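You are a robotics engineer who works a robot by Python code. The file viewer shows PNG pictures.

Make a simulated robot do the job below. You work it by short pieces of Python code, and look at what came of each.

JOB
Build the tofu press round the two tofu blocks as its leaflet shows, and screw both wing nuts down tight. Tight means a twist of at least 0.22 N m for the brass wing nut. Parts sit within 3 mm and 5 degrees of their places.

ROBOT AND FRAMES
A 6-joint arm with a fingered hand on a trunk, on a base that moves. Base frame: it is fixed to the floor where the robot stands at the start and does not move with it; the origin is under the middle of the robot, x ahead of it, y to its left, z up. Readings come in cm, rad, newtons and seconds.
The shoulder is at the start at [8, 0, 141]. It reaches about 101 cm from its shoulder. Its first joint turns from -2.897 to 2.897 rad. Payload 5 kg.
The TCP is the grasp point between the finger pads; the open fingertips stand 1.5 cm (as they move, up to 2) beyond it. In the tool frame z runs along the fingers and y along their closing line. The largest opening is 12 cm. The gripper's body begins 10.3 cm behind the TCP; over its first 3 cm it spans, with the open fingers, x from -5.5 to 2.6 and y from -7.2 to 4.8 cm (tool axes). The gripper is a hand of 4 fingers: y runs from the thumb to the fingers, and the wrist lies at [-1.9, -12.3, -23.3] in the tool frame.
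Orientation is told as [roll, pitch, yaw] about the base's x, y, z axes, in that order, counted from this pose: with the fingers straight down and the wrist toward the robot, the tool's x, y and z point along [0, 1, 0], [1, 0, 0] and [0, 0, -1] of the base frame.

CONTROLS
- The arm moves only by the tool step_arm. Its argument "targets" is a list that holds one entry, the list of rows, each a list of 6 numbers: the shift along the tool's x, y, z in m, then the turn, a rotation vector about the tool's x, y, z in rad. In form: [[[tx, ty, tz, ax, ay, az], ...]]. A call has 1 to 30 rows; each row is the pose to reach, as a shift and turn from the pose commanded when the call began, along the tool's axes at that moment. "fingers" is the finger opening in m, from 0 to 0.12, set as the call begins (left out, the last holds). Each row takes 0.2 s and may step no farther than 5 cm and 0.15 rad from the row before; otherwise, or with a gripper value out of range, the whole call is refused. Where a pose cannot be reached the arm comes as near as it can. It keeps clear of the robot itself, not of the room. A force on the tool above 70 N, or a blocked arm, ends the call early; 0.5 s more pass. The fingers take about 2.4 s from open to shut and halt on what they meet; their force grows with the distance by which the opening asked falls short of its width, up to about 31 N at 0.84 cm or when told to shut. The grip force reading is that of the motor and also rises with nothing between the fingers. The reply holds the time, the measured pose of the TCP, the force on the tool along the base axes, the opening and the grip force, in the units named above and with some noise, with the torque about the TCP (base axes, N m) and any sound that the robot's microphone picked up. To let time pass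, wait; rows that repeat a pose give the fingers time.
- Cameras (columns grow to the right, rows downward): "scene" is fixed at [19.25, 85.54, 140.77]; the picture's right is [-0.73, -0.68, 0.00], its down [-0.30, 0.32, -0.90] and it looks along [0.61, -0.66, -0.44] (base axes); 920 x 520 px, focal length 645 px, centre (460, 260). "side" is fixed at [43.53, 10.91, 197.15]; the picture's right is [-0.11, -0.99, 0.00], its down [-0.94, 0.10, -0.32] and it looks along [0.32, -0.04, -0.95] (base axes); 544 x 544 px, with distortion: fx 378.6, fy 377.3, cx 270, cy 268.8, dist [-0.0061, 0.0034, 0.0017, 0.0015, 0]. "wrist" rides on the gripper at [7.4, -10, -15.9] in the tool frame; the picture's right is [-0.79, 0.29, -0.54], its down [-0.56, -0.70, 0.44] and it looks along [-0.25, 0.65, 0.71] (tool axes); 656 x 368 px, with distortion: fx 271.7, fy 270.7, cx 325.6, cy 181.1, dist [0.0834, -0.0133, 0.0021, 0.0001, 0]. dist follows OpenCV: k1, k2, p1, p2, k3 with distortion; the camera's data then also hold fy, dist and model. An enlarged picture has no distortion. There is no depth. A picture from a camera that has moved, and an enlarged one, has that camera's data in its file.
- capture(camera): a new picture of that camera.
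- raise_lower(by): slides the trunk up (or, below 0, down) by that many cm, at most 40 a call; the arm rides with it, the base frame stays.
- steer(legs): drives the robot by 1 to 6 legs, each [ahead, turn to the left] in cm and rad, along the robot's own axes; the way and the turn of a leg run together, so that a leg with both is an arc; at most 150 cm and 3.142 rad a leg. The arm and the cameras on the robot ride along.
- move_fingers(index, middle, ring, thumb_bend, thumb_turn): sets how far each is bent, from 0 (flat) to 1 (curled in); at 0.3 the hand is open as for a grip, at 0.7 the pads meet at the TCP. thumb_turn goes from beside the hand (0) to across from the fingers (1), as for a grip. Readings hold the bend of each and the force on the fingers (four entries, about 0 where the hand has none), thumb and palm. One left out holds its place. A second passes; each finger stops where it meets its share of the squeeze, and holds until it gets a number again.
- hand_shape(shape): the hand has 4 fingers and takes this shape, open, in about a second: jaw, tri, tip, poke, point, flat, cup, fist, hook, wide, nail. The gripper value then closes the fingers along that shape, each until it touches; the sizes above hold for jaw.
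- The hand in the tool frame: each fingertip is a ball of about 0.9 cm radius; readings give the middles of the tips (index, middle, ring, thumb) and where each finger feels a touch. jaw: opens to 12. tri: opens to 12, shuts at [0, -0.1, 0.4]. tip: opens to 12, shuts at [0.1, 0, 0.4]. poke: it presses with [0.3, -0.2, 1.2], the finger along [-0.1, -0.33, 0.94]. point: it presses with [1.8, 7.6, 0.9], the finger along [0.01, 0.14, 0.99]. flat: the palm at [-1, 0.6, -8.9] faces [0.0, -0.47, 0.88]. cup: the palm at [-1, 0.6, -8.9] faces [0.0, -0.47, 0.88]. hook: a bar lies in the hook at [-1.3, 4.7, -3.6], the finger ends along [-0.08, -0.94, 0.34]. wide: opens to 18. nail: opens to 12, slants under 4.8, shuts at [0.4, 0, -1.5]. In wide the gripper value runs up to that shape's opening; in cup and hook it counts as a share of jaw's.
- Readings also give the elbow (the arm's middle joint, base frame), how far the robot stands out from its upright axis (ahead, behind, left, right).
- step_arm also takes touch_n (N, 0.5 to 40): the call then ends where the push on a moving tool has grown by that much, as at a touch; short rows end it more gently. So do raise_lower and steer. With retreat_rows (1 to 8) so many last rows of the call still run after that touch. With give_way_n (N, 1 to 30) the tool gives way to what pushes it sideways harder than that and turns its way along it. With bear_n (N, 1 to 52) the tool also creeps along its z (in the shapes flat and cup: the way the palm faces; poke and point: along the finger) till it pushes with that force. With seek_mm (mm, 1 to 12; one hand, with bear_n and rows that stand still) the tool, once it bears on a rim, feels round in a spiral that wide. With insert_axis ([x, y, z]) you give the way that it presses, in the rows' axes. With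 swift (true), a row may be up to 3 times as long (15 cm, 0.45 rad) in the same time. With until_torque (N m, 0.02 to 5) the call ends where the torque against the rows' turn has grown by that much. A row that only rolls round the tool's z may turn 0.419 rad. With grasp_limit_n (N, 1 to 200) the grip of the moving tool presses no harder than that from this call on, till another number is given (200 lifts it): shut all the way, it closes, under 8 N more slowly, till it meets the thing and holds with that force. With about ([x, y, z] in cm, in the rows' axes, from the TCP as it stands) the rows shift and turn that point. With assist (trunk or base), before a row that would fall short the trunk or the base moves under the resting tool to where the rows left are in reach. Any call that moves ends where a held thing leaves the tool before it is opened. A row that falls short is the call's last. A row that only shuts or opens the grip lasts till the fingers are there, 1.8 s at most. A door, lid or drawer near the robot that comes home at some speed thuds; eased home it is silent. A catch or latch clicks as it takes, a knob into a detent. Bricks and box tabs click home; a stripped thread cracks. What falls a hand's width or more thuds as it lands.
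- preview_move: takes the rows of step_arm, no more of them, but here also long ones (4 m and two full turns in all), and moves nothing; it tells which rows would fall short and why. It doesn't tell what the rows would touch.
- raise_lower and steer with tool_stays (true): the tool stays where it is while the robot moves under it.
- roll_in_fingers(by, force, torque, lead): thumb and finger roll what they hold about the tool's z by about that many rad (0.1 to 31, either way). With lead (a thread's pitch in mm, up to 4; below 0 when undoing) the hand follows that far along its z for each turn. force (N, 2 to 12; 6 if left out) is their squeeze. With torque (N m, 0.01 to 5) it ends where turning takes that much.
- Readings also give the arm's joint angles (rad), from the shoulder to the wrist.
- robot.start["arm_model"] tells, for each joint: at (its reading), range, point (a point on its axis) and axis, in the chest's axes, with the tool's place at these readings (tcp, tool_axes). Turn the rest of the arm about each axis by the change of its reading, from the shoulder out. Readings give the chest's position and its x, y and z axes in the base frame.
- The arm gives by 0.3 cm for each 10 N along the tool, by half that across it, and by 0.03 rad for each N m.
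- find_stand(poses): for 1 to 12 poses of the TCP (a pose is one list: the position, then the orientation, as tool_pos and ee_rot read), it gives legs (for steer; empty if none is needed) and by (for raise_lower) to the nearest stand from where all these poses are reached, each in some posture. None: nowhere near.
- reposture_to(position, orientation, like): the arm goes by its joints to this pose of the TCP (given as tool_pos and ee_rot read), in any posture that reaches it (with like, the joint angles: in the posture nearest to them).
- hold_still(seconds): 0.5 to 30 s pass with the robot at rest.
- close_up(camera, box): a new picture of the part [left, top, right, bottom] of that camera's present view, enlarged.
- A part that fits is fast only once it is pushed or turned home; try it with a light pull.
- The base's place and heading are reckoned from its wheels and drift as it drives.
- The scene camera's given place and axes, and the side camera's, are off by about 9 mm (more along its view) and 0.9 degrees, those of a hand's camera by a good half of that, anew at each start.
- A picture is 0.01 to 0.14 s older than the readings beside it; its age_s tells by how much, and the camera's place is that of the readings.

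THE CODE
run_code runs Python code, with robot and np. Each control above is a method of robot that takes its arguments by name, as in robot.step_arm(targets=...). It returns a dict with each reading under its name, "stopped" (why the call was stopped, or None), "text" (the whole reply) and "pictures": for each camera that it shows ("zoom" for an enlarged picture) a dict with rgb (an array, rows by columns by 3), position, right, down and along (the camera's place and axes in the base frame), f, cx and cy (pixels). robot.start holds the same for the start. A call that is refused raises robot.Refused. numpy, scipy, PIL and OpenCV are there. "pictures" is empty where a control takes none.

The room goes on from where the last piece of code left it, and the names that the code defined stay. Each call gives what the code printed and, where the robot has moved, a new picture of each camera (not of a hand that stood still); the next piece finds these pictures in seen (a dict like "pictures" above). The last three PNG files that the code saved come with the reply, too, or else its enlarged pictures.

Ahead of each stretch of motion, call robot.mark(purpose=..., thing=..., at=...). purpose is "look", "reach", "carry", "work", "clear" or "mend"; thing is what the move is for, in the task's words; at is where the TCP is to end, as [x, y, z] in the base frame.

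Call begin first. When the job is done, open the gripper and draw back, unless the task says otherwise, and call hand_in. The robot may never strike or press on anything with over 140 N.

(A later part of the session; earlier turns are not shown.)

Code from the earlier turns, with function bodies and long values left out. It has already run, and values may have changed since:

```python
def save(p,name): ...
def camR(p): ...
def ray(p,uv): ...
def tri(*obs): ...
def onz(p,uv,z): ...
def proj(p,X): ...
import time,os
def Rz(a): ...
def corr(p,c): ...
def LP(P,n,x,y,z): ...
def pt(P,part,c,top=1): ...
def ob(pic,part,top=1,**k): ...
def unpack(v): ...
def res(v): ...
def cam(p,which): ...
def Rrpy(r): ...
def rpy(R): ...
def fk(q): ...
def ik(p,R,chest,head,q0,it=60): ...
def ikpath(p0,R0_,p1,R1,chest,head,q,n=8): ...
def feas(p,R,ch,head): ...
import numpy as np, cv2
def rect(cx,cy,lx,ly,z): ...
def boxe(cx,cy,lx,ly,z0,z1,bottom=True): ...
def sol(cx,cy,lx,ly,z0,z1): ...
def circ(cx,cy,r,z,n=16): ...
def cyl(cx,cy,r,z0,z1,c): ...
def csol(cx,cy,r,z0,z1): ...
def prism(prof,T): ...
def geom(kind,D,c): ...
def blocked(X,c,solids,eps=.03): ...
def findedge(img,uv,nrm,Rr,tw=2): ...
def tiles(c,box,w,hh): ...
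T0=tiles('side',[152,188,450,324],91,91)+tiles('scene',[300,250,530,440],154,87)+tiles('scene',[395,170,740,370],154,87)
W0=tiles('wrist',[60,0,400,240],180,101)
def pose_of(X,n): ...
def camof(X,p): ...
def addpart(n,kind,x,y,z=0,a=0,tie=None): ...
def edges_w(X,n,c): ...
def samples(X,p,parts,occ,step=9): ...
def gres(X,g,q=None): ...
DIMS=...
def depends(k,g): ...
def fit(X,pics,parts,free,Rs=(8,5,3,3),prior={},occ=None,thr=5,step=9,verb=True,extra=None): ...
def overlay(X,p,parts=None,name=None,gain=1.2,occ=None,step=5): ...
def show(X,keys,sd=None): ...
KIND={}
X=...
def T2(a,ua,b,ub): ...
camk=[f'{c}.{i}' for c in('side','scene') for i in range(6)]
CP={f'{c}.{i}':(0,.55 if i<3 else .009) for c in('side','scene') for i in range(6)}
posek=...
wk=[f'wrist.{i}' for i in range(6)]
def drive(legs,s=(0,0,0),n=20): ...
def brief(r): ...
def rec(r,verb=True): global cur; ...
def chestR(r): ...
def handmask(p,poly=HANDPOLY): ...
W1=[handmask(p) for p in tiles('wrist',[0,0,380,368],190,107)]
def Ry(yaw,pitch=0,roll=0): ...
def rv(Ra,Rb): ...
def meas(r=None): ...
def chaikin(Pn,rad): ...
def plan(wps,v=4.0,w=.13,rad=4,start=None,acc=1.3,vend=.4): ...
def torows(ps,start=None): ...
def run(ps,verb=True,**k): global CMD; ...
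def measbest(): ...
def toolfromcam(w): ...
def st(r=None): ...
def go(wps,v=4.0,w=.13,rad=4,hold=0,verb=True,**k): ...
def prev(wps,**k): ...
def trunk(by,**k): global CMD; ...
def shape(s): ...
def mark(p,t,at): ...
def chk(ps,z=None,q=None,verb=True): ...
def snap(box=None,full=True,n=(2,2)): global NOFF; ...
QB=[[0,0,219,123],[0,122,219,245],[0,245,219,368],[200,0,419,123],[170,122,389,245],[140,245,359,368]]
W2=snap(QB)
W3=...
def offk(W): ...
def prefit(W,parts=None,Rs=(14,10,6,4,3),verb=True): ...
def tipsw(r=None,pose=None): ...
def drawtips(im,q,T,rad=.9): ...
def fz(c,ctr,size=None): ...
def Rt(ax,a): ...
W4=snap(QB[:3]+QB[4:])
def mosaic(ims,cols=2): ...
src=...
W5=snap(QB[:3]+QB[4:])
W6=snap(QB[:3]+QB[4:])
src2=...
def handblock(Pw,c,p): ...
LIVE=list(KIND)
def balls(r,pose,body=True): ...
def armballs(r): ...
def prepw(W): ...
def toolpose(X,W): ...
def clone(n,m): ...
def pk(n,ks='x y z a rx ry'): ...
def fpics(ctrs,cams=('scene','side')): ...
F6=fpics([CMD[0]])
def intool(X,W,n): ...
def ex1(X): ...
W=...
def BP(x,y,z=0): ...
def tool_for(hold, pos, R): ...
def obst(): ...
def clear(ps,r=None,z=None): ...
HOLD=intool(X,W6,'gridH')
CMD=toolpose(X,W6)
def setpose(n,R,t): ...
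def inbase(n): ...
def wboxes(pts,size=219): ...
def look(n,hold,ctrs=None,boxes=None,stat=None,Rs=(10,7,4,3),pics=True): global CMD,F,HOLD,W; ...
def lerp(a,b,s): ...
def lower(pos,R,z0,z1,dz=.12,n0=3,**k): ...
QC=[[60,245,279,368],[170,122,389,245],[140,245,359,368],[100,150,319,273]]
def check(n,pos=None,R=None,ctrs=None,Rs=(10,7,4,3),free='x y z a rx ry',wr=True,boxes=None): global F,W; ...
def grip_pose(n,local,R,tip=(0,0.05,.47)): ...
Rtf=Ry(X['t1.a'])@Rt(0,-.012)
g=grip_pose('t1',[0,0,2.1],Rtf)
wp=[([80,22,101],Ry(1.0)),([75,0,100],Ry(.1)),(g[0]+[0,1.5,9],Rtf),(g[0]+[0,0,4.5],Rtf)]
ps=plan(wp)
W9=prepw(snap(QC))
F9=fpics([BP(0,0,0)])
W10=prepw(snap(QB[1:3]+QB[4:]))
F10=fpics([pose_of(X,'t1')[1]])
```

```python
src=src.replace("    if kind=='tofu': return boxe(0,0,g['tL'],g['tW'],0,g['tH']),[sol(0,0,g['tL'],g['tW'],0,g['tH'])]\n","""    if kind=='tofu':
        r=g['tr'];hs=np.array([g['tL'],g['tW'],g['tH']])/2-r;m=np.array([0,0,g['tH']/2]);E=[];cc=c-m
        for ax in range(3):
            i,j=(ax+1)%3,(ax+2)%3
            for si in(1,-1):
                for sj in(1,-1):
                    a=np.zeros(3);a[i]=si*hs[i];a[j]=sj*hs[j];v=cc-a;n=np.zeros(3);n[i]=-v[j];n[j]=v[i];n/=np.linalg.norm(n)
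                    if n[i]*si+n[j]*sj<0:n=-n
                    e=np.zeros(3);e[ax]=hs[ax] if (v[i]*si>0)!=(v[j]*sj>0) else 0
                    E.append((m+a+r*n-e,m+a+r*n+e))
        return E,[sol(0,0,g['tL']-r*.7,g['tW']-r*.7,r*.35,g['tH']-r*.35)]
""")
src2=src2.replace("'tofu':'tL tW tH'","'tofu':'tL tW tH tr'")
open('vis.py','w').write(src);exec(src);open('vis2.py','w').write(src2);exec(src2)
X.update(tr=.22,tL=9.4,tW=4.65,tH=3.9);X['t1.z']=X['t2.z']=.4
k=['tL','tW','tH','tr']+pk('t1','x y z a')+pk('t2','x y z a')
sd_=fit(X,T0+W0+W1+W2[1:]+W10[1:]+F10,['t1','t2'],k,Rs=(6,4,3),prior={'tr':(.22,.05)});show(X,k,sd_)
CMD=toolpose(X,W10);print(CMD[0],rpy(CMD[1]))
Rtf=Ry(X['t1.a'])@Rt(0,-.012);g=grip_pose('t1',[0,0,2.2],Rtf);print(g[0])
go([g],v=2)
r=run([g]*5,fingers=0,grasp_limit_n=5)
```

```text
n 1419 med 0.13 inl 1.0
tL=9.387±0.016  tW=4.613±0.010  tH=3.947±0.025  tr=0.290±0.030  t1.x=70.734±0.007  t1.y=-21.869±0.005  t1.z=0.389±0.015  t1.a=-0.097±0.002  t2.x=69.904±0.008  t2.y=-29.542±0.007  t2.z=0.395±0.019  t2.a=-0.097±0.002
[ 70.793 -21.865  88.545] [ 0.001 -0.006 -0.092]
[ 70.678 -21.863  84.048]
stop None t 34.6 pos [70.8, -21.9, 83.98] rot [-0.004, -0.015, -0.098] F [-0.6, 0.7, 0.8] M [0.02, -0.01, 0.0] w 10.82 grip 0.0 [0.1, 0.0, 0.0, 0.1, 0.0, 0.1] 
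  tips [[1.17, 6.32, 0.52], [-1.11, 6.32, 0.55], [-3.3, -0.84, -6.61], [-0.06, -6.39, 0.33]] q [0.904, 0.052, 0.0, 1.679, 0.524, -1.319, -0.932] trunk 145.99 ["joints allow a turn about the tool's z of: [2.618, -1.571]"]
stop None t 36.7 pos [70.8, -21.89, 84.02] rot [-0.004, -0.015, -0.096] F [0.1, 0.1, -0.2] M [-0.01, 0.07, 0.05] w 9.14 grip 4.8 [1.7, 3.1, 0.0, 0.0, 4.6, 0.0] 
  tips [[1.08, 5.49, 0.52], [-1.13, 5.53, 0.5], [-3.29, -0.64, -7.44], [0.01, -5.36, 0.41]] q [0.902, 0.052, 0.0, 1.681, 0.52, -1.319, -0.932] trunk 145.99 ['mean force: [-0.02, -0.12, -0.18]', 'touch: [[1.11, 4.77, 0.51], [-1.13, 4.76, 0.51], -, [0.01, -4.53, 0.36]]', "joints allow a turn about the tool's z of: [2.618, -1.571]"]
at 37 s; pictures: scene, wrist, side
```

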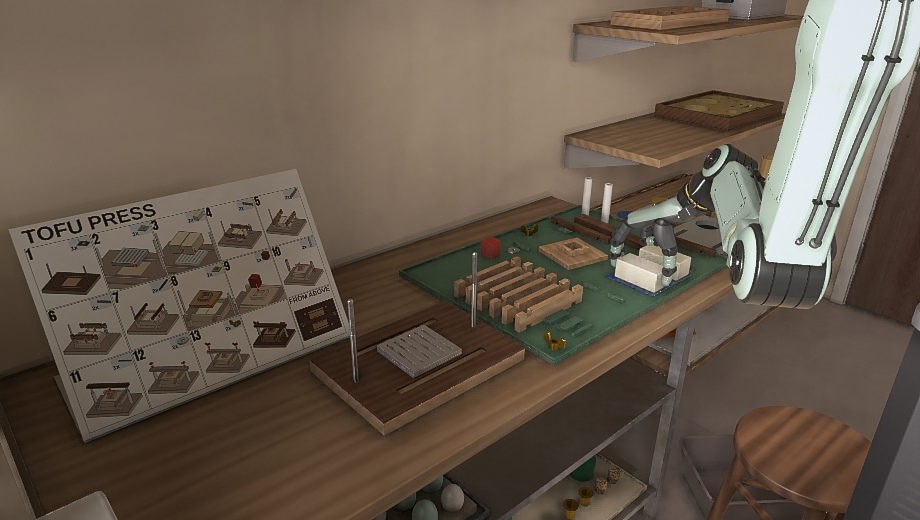

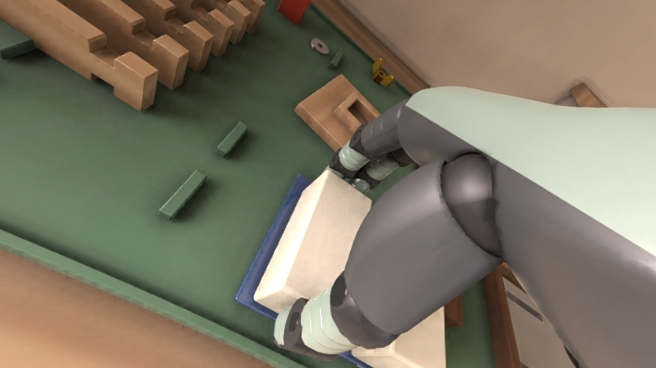

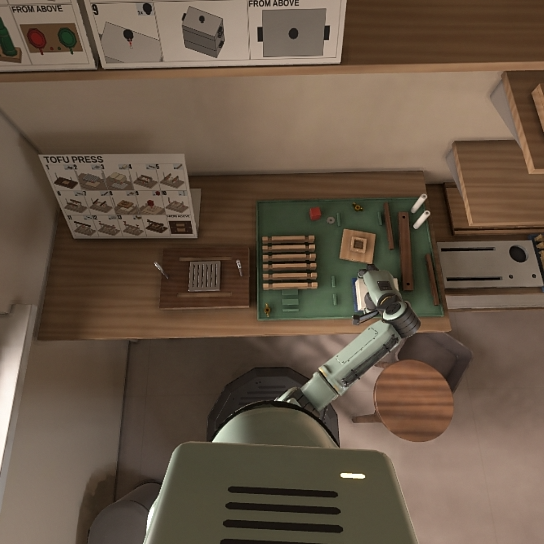

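```python
def grabbed(n,m,boxes=None,Rs=(8,5,3),free='x y z a rx ry'):
    global CMD,HOLD,W,F
    clone(n,m);W=prepw(snap(boxes or QB));F=fpics([pose_of(X,m)[1]])
    k=offk(W);pr={x:(0,.15 if i<3 else .004) for i,x in enumerate(k)};stat=[x for x in LIVE if x!=m and x!='tray']
    fit(X,W[:1],stat,k,Rs=(4,3),prior=pr,step=4,verb=False);fit(X,W[1:],stat,k,Rs=(6,4,3),prior=pr)
    t0=pose_of(X,m)[1];a0=X[m+'.a']
    fit(X,W[1:]+F,[m],pk(m,free),Rs=Rs,prior={x:(X[x],.3 if i<3 else .03) for i,x in enumerate(pk(m))},step=6)
    tp=toolpose(X,W);show(X,k);print('moved',pose_of(X,m)[1]-t0,round(X[m+'.a']-a0,3),round(X[m+'.rx'],3),round(X[m+'.ry'],3),'tool',tp[0],rpy(tp[1]),'cmd',CMD[0],rpy(CMD[1]))
    CMD=tp;HOLD=intool(X,W,m);print('hold',HOLD[0]);CAL.append((W,F))
CAL=[]
grabbed('t1','T1',boxes=QB[:1]+QB[4:])
zG=-.39+X['grH'];Rb=Rz(X['base.a'])
hv=tool_for(HOLD,BP(0,2.38,zG+1.5),Rb)
wp=[(CMD[0]+[0,0,8],CMD[1]),([76,2,102.5],hv[1]),(np.r_[hv[0][:2]-[0,2],102.5],hv[1]),(hv[0]+[0,0,5],hv[1]),hv]
ps=plan(wp,v=3.6,rad=7,acc=1.);e,_=chk(ps);clear(ps);print(np.array([p for p,R in ps]).round(0).tolist())
```

```text
n 415 med 0.39 inl 0.94
n 233 med 0.09 inl 1.0
o12.0=-0.055  o12.1=-0.044  o12.2=0.107  o12.3=0.002  o12.4=0.000  o12.5=0.002
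moved [ 0.011 -0.009 -0.014] -0.002 0.004 0.001 tool [ 70.663 -21.905  83.944] [ 0.    -0.015 -0.096] cmd [ 70.678 -21.863  84.048] [ 0.    -0.012 -0.097]
hold [0.035 0.039 2.58 ]
rows 25 maxerr 0.0 qmin [-0.58 -0.07  1.7  -0.36 -1.68 -0.92] qmax [ 0.91  0.09  2.39  0.52 -1.29  0.58] maxdq 0.12 elbow low [ 37.  11. 105.] elbow end [ 40.  13. 105.]
clear {'rodR': (5.3, 0)}
[[71.0, -22.0, 85.0], [71.0, -22.0, 87.0], [71.0, -22.0, 90.0], [71.0, -19.0, 92.0], [72.0, -17.0, 94.0], [73.0, -13.0, 96.0], [73.0, -10.0, 97.0], [74.0, -7.0, 98.0], [75.0, -4.0, 100.0], [75.0, -1.0, 101.0], [76.0, 2.0, 102.0], [77.0, 6.0, 102.0], [78.0, 9.0, 102.0], [79.0, 13.0, 102.0], [80.0, 16.0, 102.0], [81.0, 19.0, 102.0], [82.0, 23.0, 102.0], [82.0, 26.0, 102.0], [83.0, 28.0, 99.0], [83.0, 29.0, 96.0], [83.0, 30.0, 93.0], [83.0, 30.0, 91.0], [83.0, 30.0, 90.0], [83.0, 30.0, 88.0], [83.0, 30.0, 88.0]]
at 37 s; pictures: 186_zoom.png, 187_zoom.png, 188_zoom.png
```

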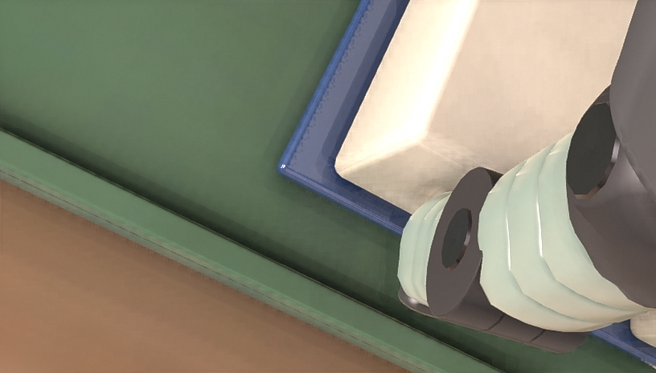

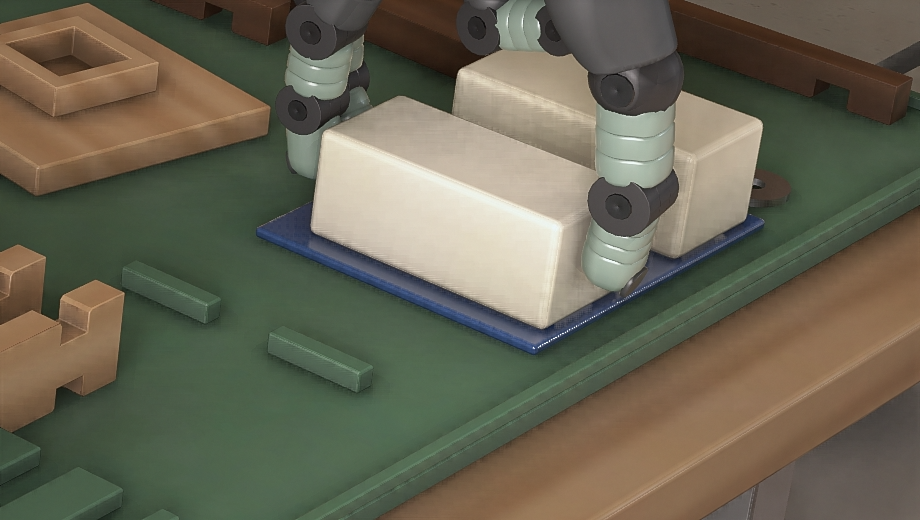

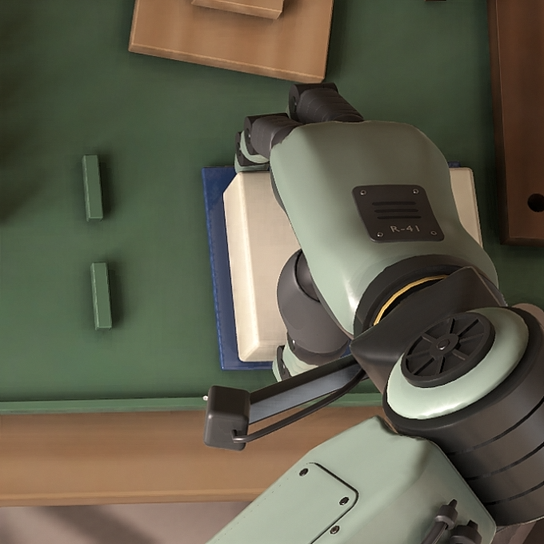

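```python
mark('carry','tofu block',hv[0]-[0,0,1.5])
run(ps)
QT=[[170,122,389,245],[140,245,359,368],[30,100,249,223],[100,30,319,153]]
look('T1',HOLD,boxes=QT);CAL.append((W,F))
```

```text
stop None t 42.1 pos [83.0, 29.75, 87.9] rot [-0.004, -0.019, -0.092] F [-0.3, 0.6, -2.3] M [0.0, -0.01, 0.01] w 9.14 grip 4.4 [1.5, 2.8, 0.0, 0.1, 4.4, 0.0] 
  tips [[1.08, 5.49, 0.52], [-1.13, 5.53, 0.5], [-3.35, -0.62, -7.67], [0.01, -5.36, 0.41]] q [-0.586, 0.014, 0.0, 1.838, -0.361, -1.29, 0.576] trunk 145.99 ['touch: [[1.09, 4.85, 0.5], [-1.08, 4.84, 0.47], -, [0.09, -4.55, 0.46]]', "joints allow a turn about the tool's z of: [1.396, -2.443]"]
n 503 med 0.33 inl 0.95
n 173 med 0.13 inl 0.94
o13.0=0.057  o13.1=-0.056  o13.2=0.112  o13.3=-0.007  o13.4=-0.001  o13.5=-0.000
tool [82.989 29.946 87.966] [-0.012 -0.021 -0.094] cmd [82.991 29.851 87.913] [-0.004 -0.017 -0.093]
hold shift [ 0.076 -0.041  0.003] [ 0.055  0.004 -0.003]
in base [-0.043  2.53   2.474] [ 0.048  0.    -0.003] sd [0.022 0.016 0.022 0.004 0.011 0.006]
at 42 s; pictures: scene, wrist, side, a.png, b.png, c.png
```

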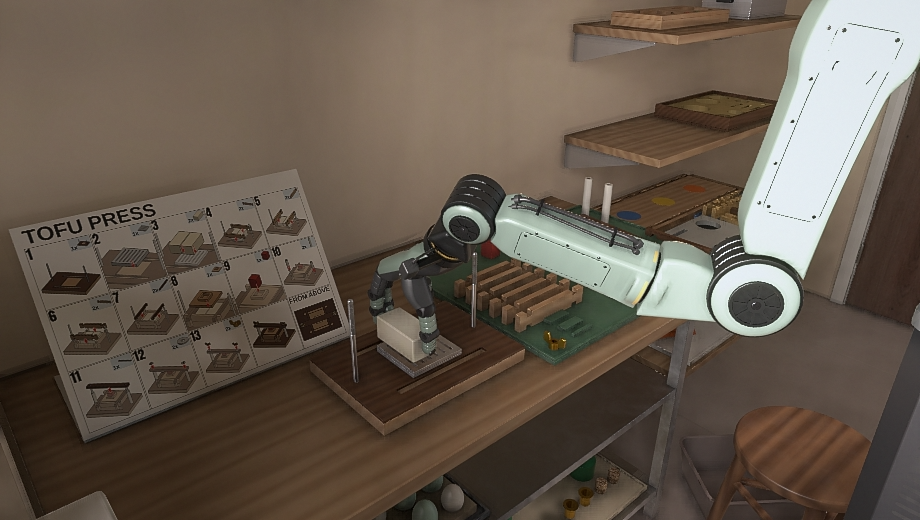

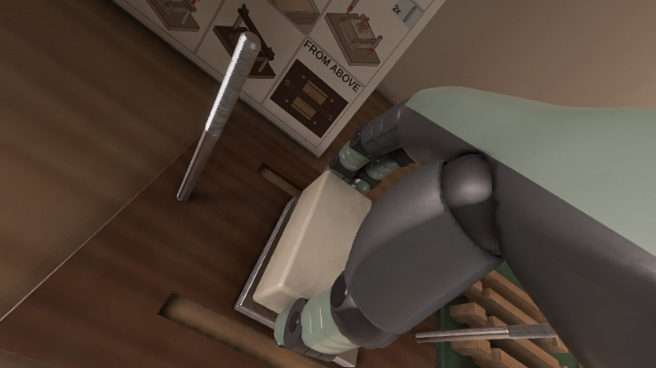

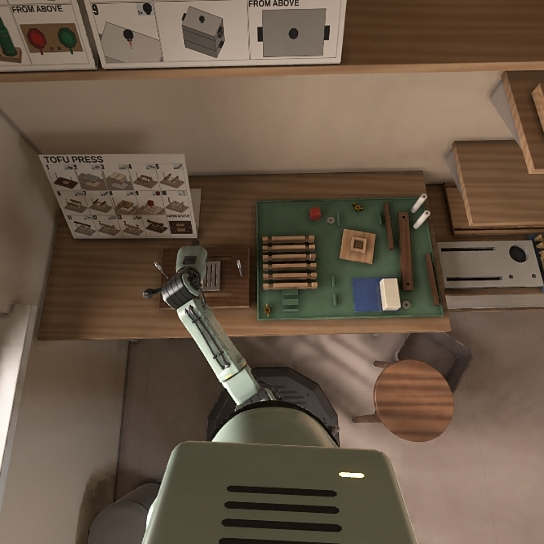

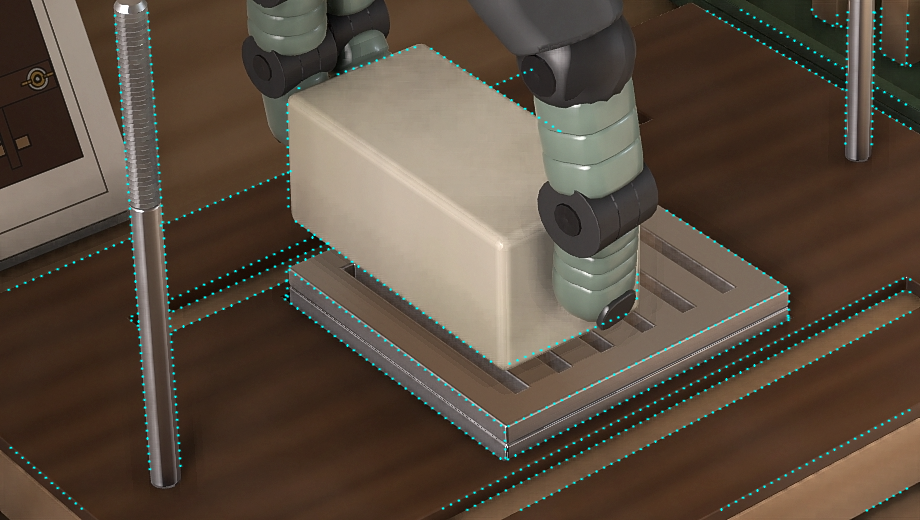

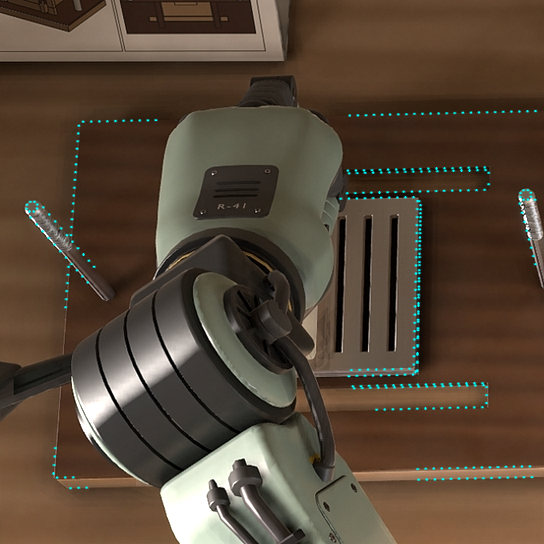

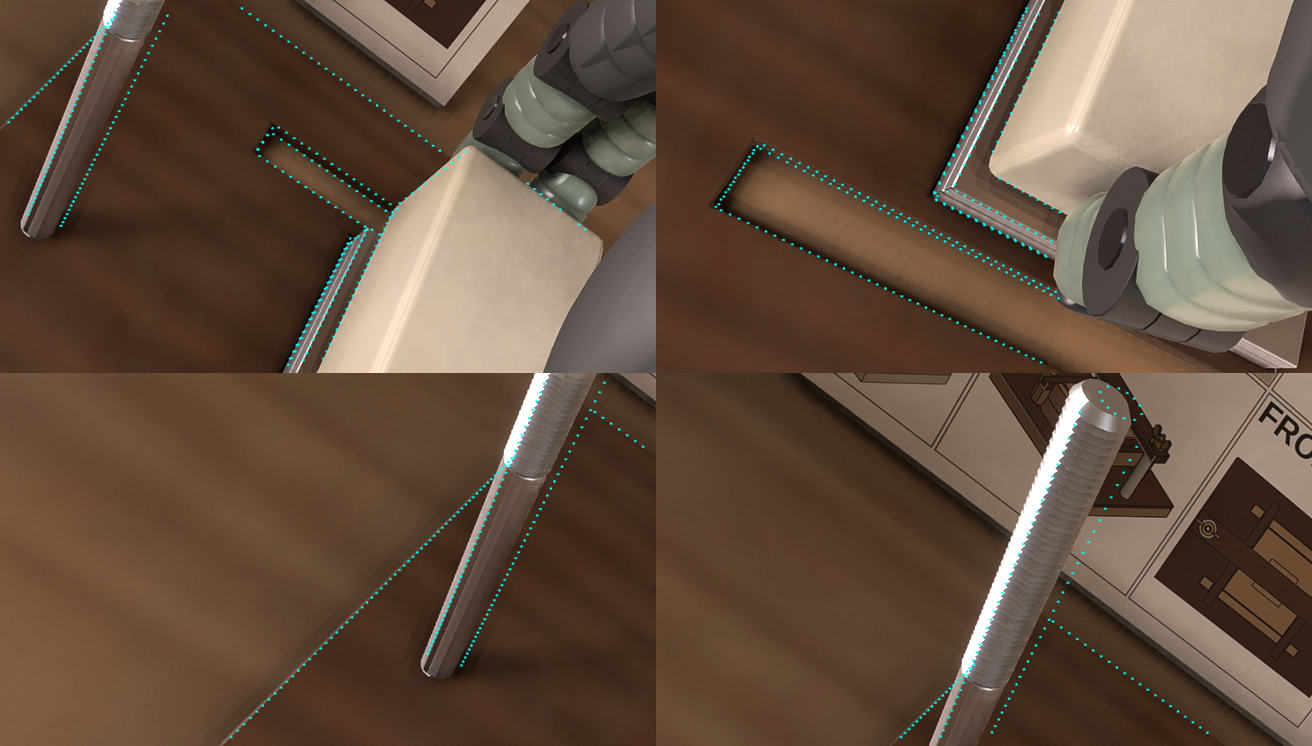

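```python
src2=src2.replace("        if not ok.any():continue\n        ok[ok]=~blocked","        if n=='base' and NOROD:ok&=Pw[:,2]<X['base.z']+.2\n        if not ok.any():continue\n        ok[ok]=~blocked")
open('vis2.py','w').write(src2);exec(src2);NOROD=False
def regw(W,stat,verb=True):
    global NOROD
    k=offk(W)
    for x in k:X[x]=0.
    pr={x:(0,.1 if i<3 else .0025) for i,x in enumerate(k)};NOROD=True
    fit(X,W[:1],stat,k,Rs=(3,3),prior=pr,step=4,verb=False)
    if len(W)>1:
        fit(X,W[1:],stat,k,Rs=(6,4),prior=pr,verb=False);NOROD=False
        fit(X,W,stat,k,Rs=(3,3),prior=pr,step=7,verb=verb)
    NOROD=False
    if verb:show(X,k)
regw(W,[m for m in LIVE if m not in('T1','tray')])
save(mosaic([overlay(X,p,step=10,gain=1) for p in W[1:]]),'c.png')
```

```text
n 779 med 0.34 inl 0.95
o13.0=0.064  o13.1=-0.120  o13.2=0.081  o13.3=0.001  o13.4=0.000  o13.5=0.000
at 42 s; pictures: c.png
```

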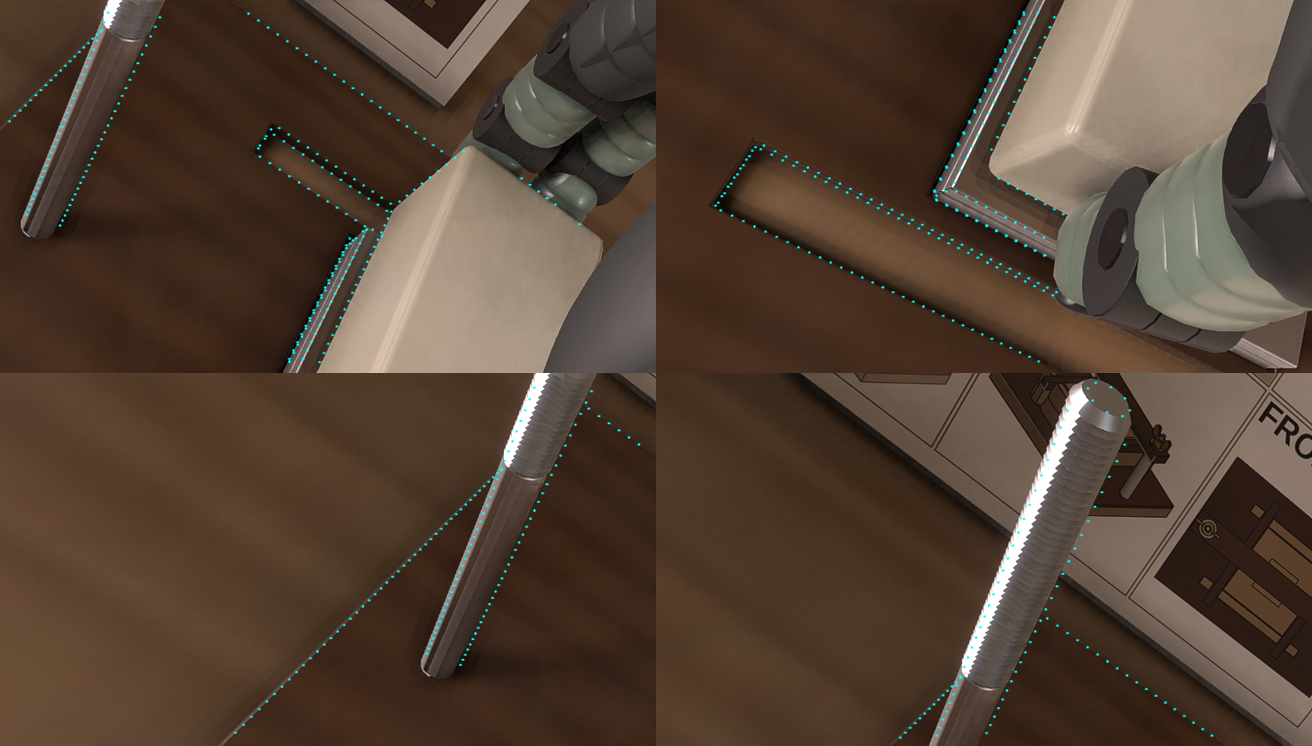

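```python
src=src.replace("""            E+=cyl(0,s*g['rod'],g['rodR'],.3,g['rodH']-.3,c)+circ(0,s*g['rod'],g['rodR']*.72,g['rodH'],8)
            S+=csol(0,s*g['rod'],g['rodR'],0,g['rodH'])
""","").replace("    if kind=='grid':","""    if kind=='rod':
        return cyl(0,0,g['rodR'],.2,8.3,c)+cyl(0,0,g['rodT'],8.9,g['rodH']-.3,c)+circ(0,0,g['rodC'],g['rodH'],10),csol(0,0,g['rodR'],0,g['rodH']-.05)
    if kind=='grid':""")
src2=src2.replace("gl rod rodR rodH',","gl','rod':'rodR rodT rodC rodH',").replace("if n=='base' and NOROD:ok&=Pw[:,2]<X['base.z']+.2","if KIND[n]=='rod' and NOROD:continue")
open('vis.py','w').write(src);exec(src);open('vis2.py','w').write(src2);exec(src2)
X.update(rodR=.4,rodT=.39,rodC=.28)
for n,s_ in(('RL',1),('RR',-1)):
    c=BP(0,s_*11.8);addpart(n,'rod',c[0],c[1],0,0,'base.z')
allpics=T0+W0+W1+W2+W3+W4+W5+W6+F6+W9+F9+W10+F10+sum([a+b for a,b in CAL],[])
for p in allpics:p['parts']=list(p['parts'])+['RL','RR']
LIVE+=['RL','RR']
# manual picks of the left rod in this wrist view, and both rod tops elsewhere
print('rod foot',onz(camof(X,W[1]),(37.5,226),X['base.z'])-BP(0,11.8), 'top',onz(camof(X,W[4]),(1103-656,398-373),X['base.z']+X['rodH'])-BP(0,11.8,X['rodH']))
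pa=fz('scene',BP(0,11.8,11));pb=fz('scene',BP(0,-11.8,9));pc=fz('side',BP(0,11.8,11));pd=fz('side',BP(0,-11.8,11))
def crop(p,c,s=70,k=4,ov=True,gain=1.3):
    u=proj(camof(X,p),c)[0];x,y=int(u[0])-s,int(u[1])-s;M=np.float32([[k,0,-x*k+(k-1)/2],[0,k,-y*k+(k-1)/2]])
    im=cv2.warpAffine(np.clip(p['rgb']*gain,0,255).astype(np.uint8),M,(2*s*k,2*s*k),flags=cv2.INTER_CUBIC)
    if ov:
        for g in samples(X,p,p.get('parts',LIVE),p.get('parts',LIVE),4):
            for a,b in (g['uv']-[x,y])*k-.5:cv2.circle(im,(int(a),int(b)),1,(0,255,255),-1)
    return im
save(mosaic([crop(pa,BP(0,11.8,13),45),crop(pa,BP(0,11.8,8.5),45),crop(pb,BP(0,-11.8,13),45),crop(pb,BP(0,-11.8,8.5),45),crop(pc,BP(0,11.8,12),45),crop(pd,BP(0,-11.8,12),45)],3),'a.png')
```

```text
rod foot [0.01  0.073 0.   ] top [-0.053  0.061  0.   ]
at 42 s; pictures: a.png
```

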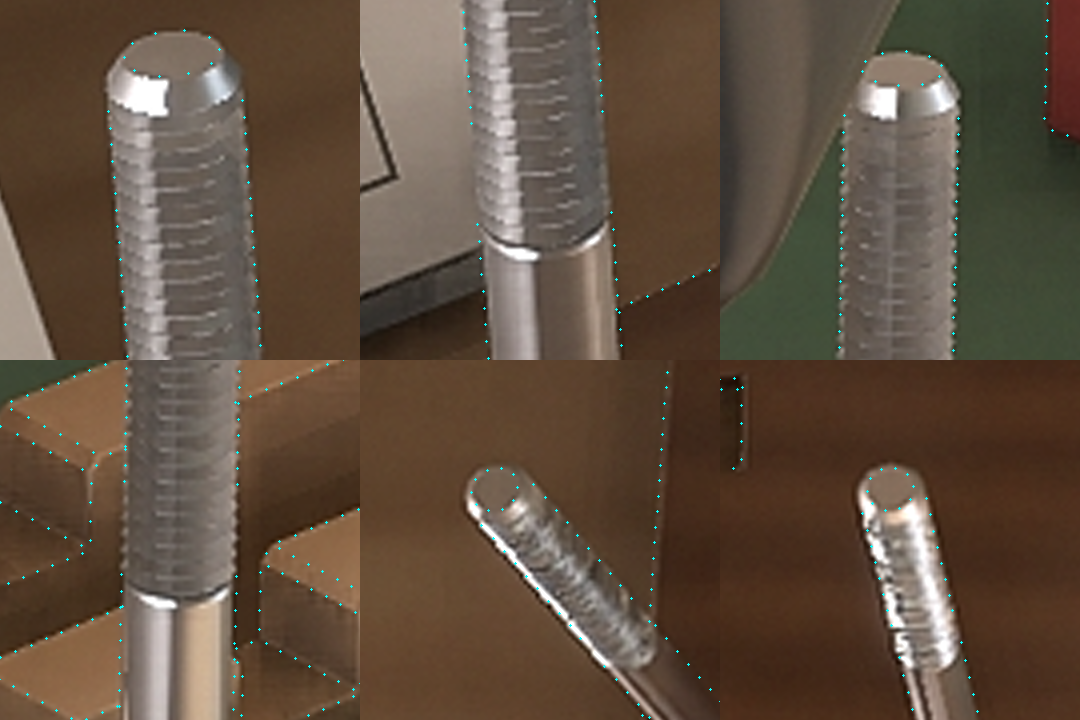

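```python
W13=W;F13=F
X['o13.1']=-.19;X['T1.rx']=0.
alld=sorted(set(' '.join(DIMS[k] for k in set(KIND.values())).split()))
posek+=['RL.x','RL.y','RR.x','RR.y']+pk('G','x y z a')
posek=list(dict.fromkeys(posek))
WS=[W1,W2,W3,W4,W5,W6,W9,W10,W13]
for p in W13+F13:p['parts']=[n for n in p['parts']]
allp=W0+W1+sum([w[1:] for w in WS[1:]],[])
def ex2(X): return np.r_[ex1(X),(X['tL']-9.4)/.02]
t=time.time()
sd_=fit(X,T0+allp+F6+F9+F13+[pa,pb,pc,pd][:0],list(KIND),camk+wk+alld+posek+pk('gridH')+pk('T1')+offk(W0)+sum([offk(w) for w in WS],[]),Rs=(3,3,3),prior=CP,step=16,extra=ex2);print(time.time()-t)
show(X,camk+wk,sd_);show(X,alld);show(X,['base.x','base.y','base.z','base.a','zy'],sd_);print(ex2(X))
for n in('RL','RR','G','T1'):print(n,*inbase(n))
for w in WS:show(X,offk(w))
save(mosaic([overlay(X,p,step=10,gain=1) for p in W13[1:]]),'c.png')
```

```text
n 19008 med 0.23 inl 0.96
31.369508028030396
side.0=0.277±0.118  side.1=-0.260±0.124  side.2=0.855±0.105  side.3=0.005±0.001  side.4=-0.002±0.001  side.5=-0.009±0.001  scene.0=0.385±0.085  scene.1=0.873±0.074  scene.2=0.265±0.079  scene.3=-0.011±0.000  scene.4=0.001±0.000  scene.5=0.001±0.001  wrist.0=0.270±0.043  wrist.1=0.183±0.037  wrist.2=1.012±0.048  wrist.3=0.008±0.001  wrist.4=-0.004±0.001  wrist.5=0.007±0.001
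bH=2.499  bL=20.006  bW=28.044  brH=1.511  brL=27.597  brR=0.505  brW=3.209  ch=0.117  dH=1.542  gl=17.182  gr=9.585  grH=1.324  grW=9.596  gw=1.324  gx=6.107  ld=10.612  ldH=1.079  li=3.178  lo=4.679  loH=1.244  nd=0.817  nuH=1.160  nuR=0.908  nur=0.423  nw=1.297  q=9.778  qD=0.409  rd=2.929  rdH=3.508  rod=11.815  rodC=0.305  rodH=13.874  rodR=0.377  rodT=0.392  sH=3.148  sL=17.016  sT=1.190  tH=3.976  tL=9.408  tW=4.626  tr=0.325  tuH=9.696  tuR=0.945  tur=0.454  waH=0.257  waR=1.313  war=0.436  yH=0.414  yL=41.572  yW=58.091
base.x=82.861±0.030  base.y=27.567±0.027  base.z=82.903±0.058  base.a=-0.094±0.001  zy=80.982±0.057
[ 0.2   -0.608 -0.787  1.461  0.402]
RL [-0.011 11.828  0.   ] [0.    0.    0.094]
RR [ -0.007 -11.804   0.   ] [0.    0.    0.094]
G [-0.026 -0.036 -0.37 ] [ 0.  0. -0.]
T1 [-0.043  2.653  2.54 ] [ 0.072 -0.01   0.005]
o1.0=0.042  o1.1=0.064  o1.2=-0.073  o1.3=-0.000  o1.4=0.000  o1.5=0.001
o2.0=-0.008  o2.1=-0.002  o2.2=-0.016  o2.3=-0.001  o2.4=-0.001  o2.5=0.001
o3.0=-0.015  o3.1=0.014  o3.2=0.004  o3.3=-0.000  o3.4=0.000  o3.5=-0.001
o4.0=0.011  o4.1=0.007  o4.2=-0.086  o4.3=-0.000  o4.4=0.000  o4.5=-0.000
o5.0=0.002  o5.1=0.128  o5.2=0.004  o5.3=0.000  o5.4=0.001  o5.5=0.000
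o6.0=-0.013  o6.1=-0.047  o6.2=0.034  o6.3=0.001  o6.4=0.001  o6.5=-0.001
o10.0=-0.002  o10.1=-0.063  o10.2=0.036  o10.3=-0.001  o10.4=-0.000  o10.5=0.000
o11.0=-0.068  o11.1=-0.076  o11.2=0.028  o11.3=-0.000  o11.4=0.000  o11.5=0.000
o13.0=0.046  o13.1=-0.028  o13.2=0.049  o13.3=-0.000  o13.4=-0.000  o13.5=-0.000
at 42 s; pictures: c.png
```

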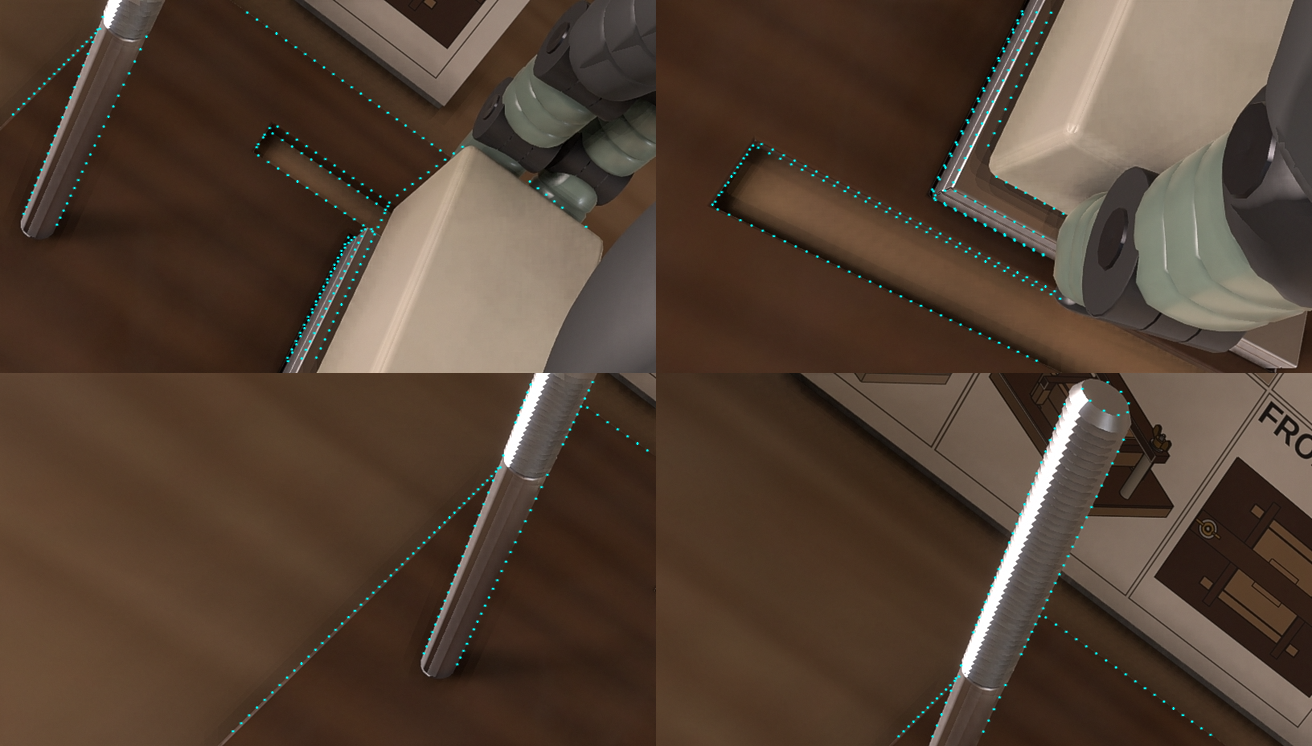

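```python
MAP0=dict(X)
def look(n,hold,ctrs=None,boxes=None,stat=None,Rs=(8,6,4,3),pics=True,new=True,sr=.03,free='x y z a rx ry'):
    global CMD,HOLD,W,F
    setpose(n,CMD[1]@hold[1],CMD[0]+CMD[1]@hold[0])
    if new:W=prepw(snap(boxes or QB));F=fpics(ctrs or [pose_of(X,n)[1]])
    regw(W,stat or [m for m in LIVE if m!=n and m!='tray'])
    tp=toolpose(X,W);setpose(n,tp[1]@hold[1],tp[0]+tp[1]@hold[0])
    sd=fit(X,W[1:]+F,[n],pk(n,free),Rs=Rs,prior={x:(X[x],.2 if i<3 else sr) for i,x in enumerate(pk(n))},step=6)
    HOLD=intool(X,W,n);print('tool',tp[0],rpy(tp[1]),'cmd',CMD[0],rpy(CMD[1]));CMD=tp
    print('hold shift',HOLD[0]-hold[0],rv(hold[1],HOLD[1]));print('in base',*inbase(n),'sd',np.array(list(sd.values())))
    if pics:
        save(overlay(X,F[0],step=10),'a.png');save(mosaic([overlay(X,p,step=10) for p in W[1:]+[F[-1]][:0]]),'c.png')
        if pics==2:save(overlay(X,F[-1],step=10),'b.png')
H0=(np.array([.035,.039,2.58]),Ry(-.096,-.015).T@Rz(-.099))
look('T1',H0,new=False,Rs=(4,3,3),sr=.02)
```

```text
n 855 med 0.33 inl 0.92
o13.0=0.051  o13.1=-0.001  o13.2=0.030  o13.3=0.004  o13.4=-0.000  o13.5=0.000
n 200 med 0.2 inl 0.98
tool [82.983 30.002 87.887] [-0.001 -0.019 -0.093] cmd [82.989 29.946 87.966] [-0.012 -0.021 -0.094]
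hold shift [-0.022 -0.063 -0.043] [0.009 0.002 0.001]
in base [-0.084  2.447  2.446] [ 0.008 -0.002 -0.001] sd [0.033 0.015 0.025 0.003 0.009 0.005]
at 42 s; pictures: a.png, c.png
```

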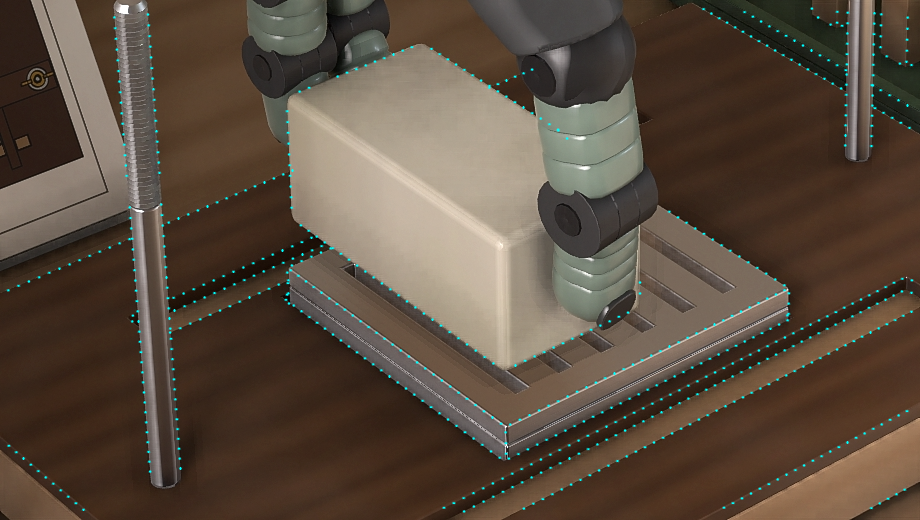

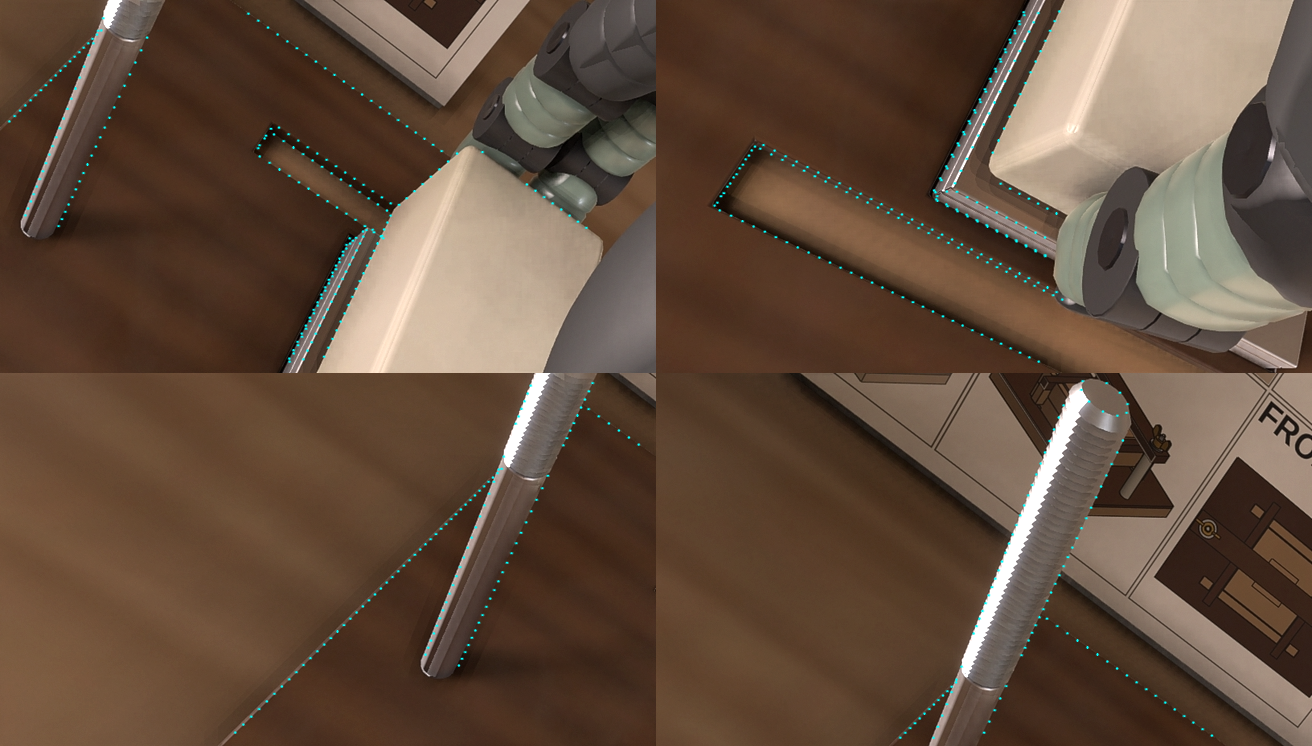

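```python
Rb=Rz(X['base.a']);zG=.94
r=lower(BP(0,2.39,zG),Rb,.4,-.35,touch_n=2)
look('T1',HOLD,boxes=QT[:2],Rs=(4,3,3),sr=.02)
```

```text
stop stopped in row 8: the force on the tool changed by as much as was asked; the commanded pose now lies on the row's line, as far along as the tool got t 44.2 pos [83.18, 29.97, 86.52] rot [-0.009, -0.014, -0.092] F [0.6, 0.2, -1.4] M [0.04, 0.06, 0.03] w 9.14 grip 5.1 [1.7, 2.9, 0.1, 0.0, 4.5, 0.1] 
  tips [[1.08, 5.49, 0.52], [-1.13, 5.53, 0.5], [-3.35, -0.62, -7.67], [0.01, -5.36, 0.41]] q [-0.585, 0.016, 0.0, 1.798, -0.365, -1.262, 0.585] trunk 145.99 ['touch: [[1.13, 4.86, 0.47], [-1.13, 4.82, 0.41], -, [0.05, -4.54, 0.4]]', "joints allow a turn about the tool's z of: [1.396, -2.618]", "stopped in row 8: the force on the tool changed by as much as was asked; the commanded pose now lies on the row's line, as far along as the tool got"]
n 693 med 0.32 inl 0.92
o14.0=0.058  o14.1=0.109  o14.2=-0.024  o14.3=0.001  o14.4=-0.000  o14.5=-0.000
n 188 med 0.11 inl 0.99
tool [83.106 29.967 86.513] [-0.008 -0.012 -0.092] cmd [83.048 29.858 86.537] [-0.009 -0.012 -0.092]
hold shift [-0.012  0.018  0.017] [-0.001 -0.001  0.   ]
in base [0.043 2.393 1.056] [0.    0.004 0.   ] sd [0.034 0.015 0.026 0.003 0.009 0.005]
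at 44 s; pictures: scene, wrist, side, a.png, c.png
```

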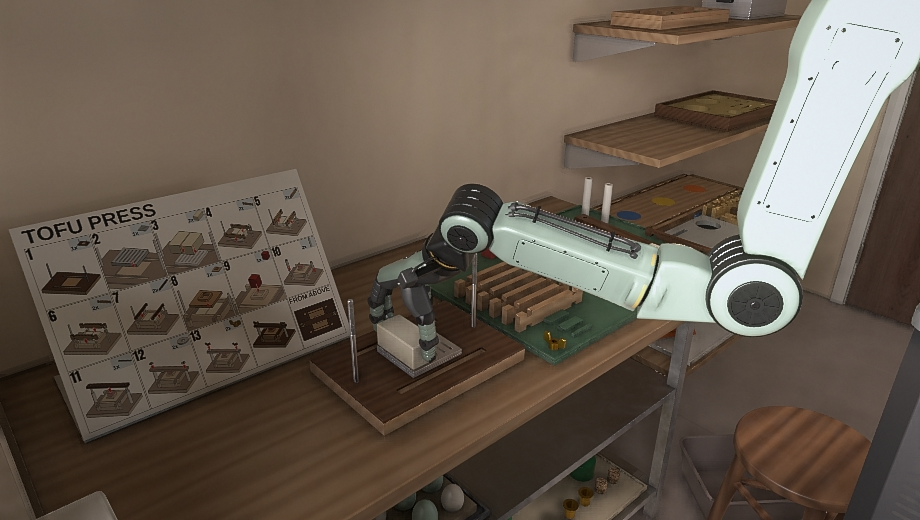

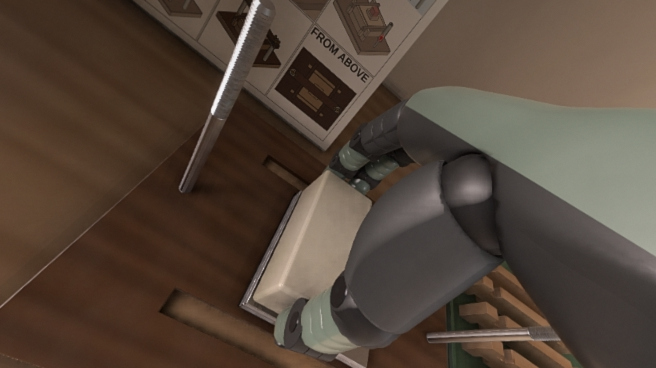

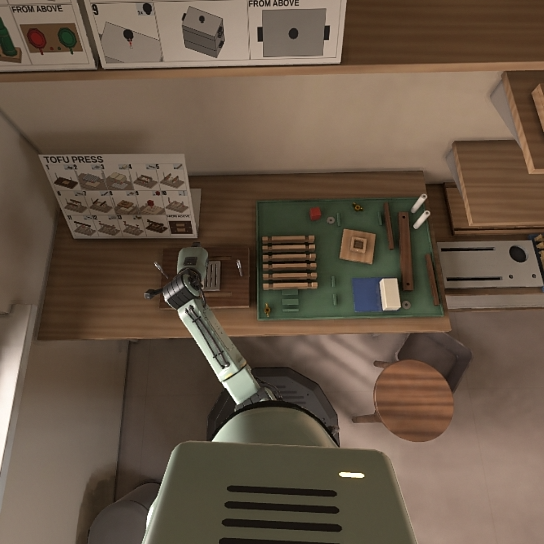

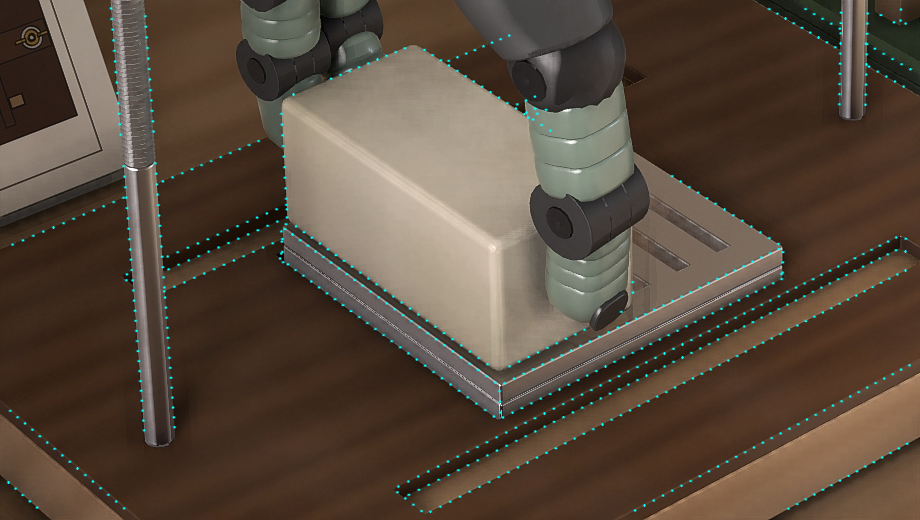

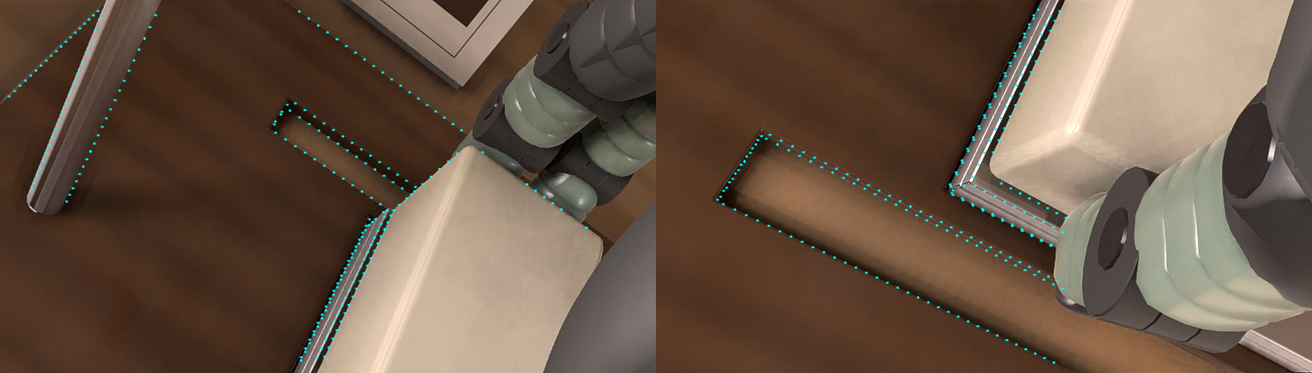

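```python
Rtf=Ry(X['t2.a'])@Rt(0,-.012);g=grip_pose('t2',[0,0,2.2],Rtf)
mark('clear','tofu block',CMD[0]+[0,0,5])
run([(CMD[0]-[0,0,.08],CMD[1])]*2,fingers=.108,verb=False)
wp=[(CMD[0]+[0,0,14],CMD[1]),([77,2,100.5],Rtf),(g[0]+[0,1.5,10],Rtf),(g[0]+[0,0,3.5],Rtf)]
ps=plan(wp,rad=7);e,_=chk(ps);clear(ps)
mark('reach','tofu block',g[0])
run(ps)
check('T1',BP(.03,2.39,.94),Rb,wr=False,Rs=(4,3,3),free='x y z a')
W=prepw(snap(QB[:1]+QB[3:]));regw(W,[n for n in LIVE if n!='tray']);tp=toolpose(X,W);print(tp[0],rpy(tp[1]),CMD[0]);CMD=tp
```

```text
rows 23 maxerr 0.01 qmin [-0.59 -0.08  1.57 -0.36 -1.63 -0.99] qmax [ 1.01  0.22  2.33  0.55 -1.29  0.58] maxdq 0.13 elbow low [ 37.  11. 105.] elbow end [ 42.   0. 107.]
clear {'rodR': (4.3, 0)}
stop None t 50.4 pos [69.88, -29.63, 87.88] rot [-0.009, -0.014, -0.09] F [0.8, -0.1, -1.3] M [0.01, 0.01, -0.03] w 10.79 grip 0.0 [0.0, 0.1, 0.1, 0.0, 0.0, 0.0] 
  tips [[1.12, 6.25, 0.46], [-1.13, 6.27, 0.48], [-3.31, -0.81, -6.58], [-0.01, -6.38, 0.38]] q [1.009, 0.218, 0.0, 1.581, 0.552, -1.431, -0.995] trunk 145.99 ["joints allow a turn about the tool's z of: [2.793, -2.094]"]
n 236 med 0.13 inl 0.99
T1 in base [0.155 2.323 0.972] [0.    0.    0.001] sd [0.019 0.015 0.016 0.003]
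n 1122 med 0.2 inl 0.97
o15.0=-0.054  o15.1=-0.002  o15.2=0.091  o15.3=0.002  o15.4=-0.001  o15.5=0.000
[ 69.781 -29.764  87.865] [-0.007 -0.015 -0.092] [ 69.894 -29.561  87.529]
at 50 s; pictures: scene, wrist, side, a.png, b.png
```

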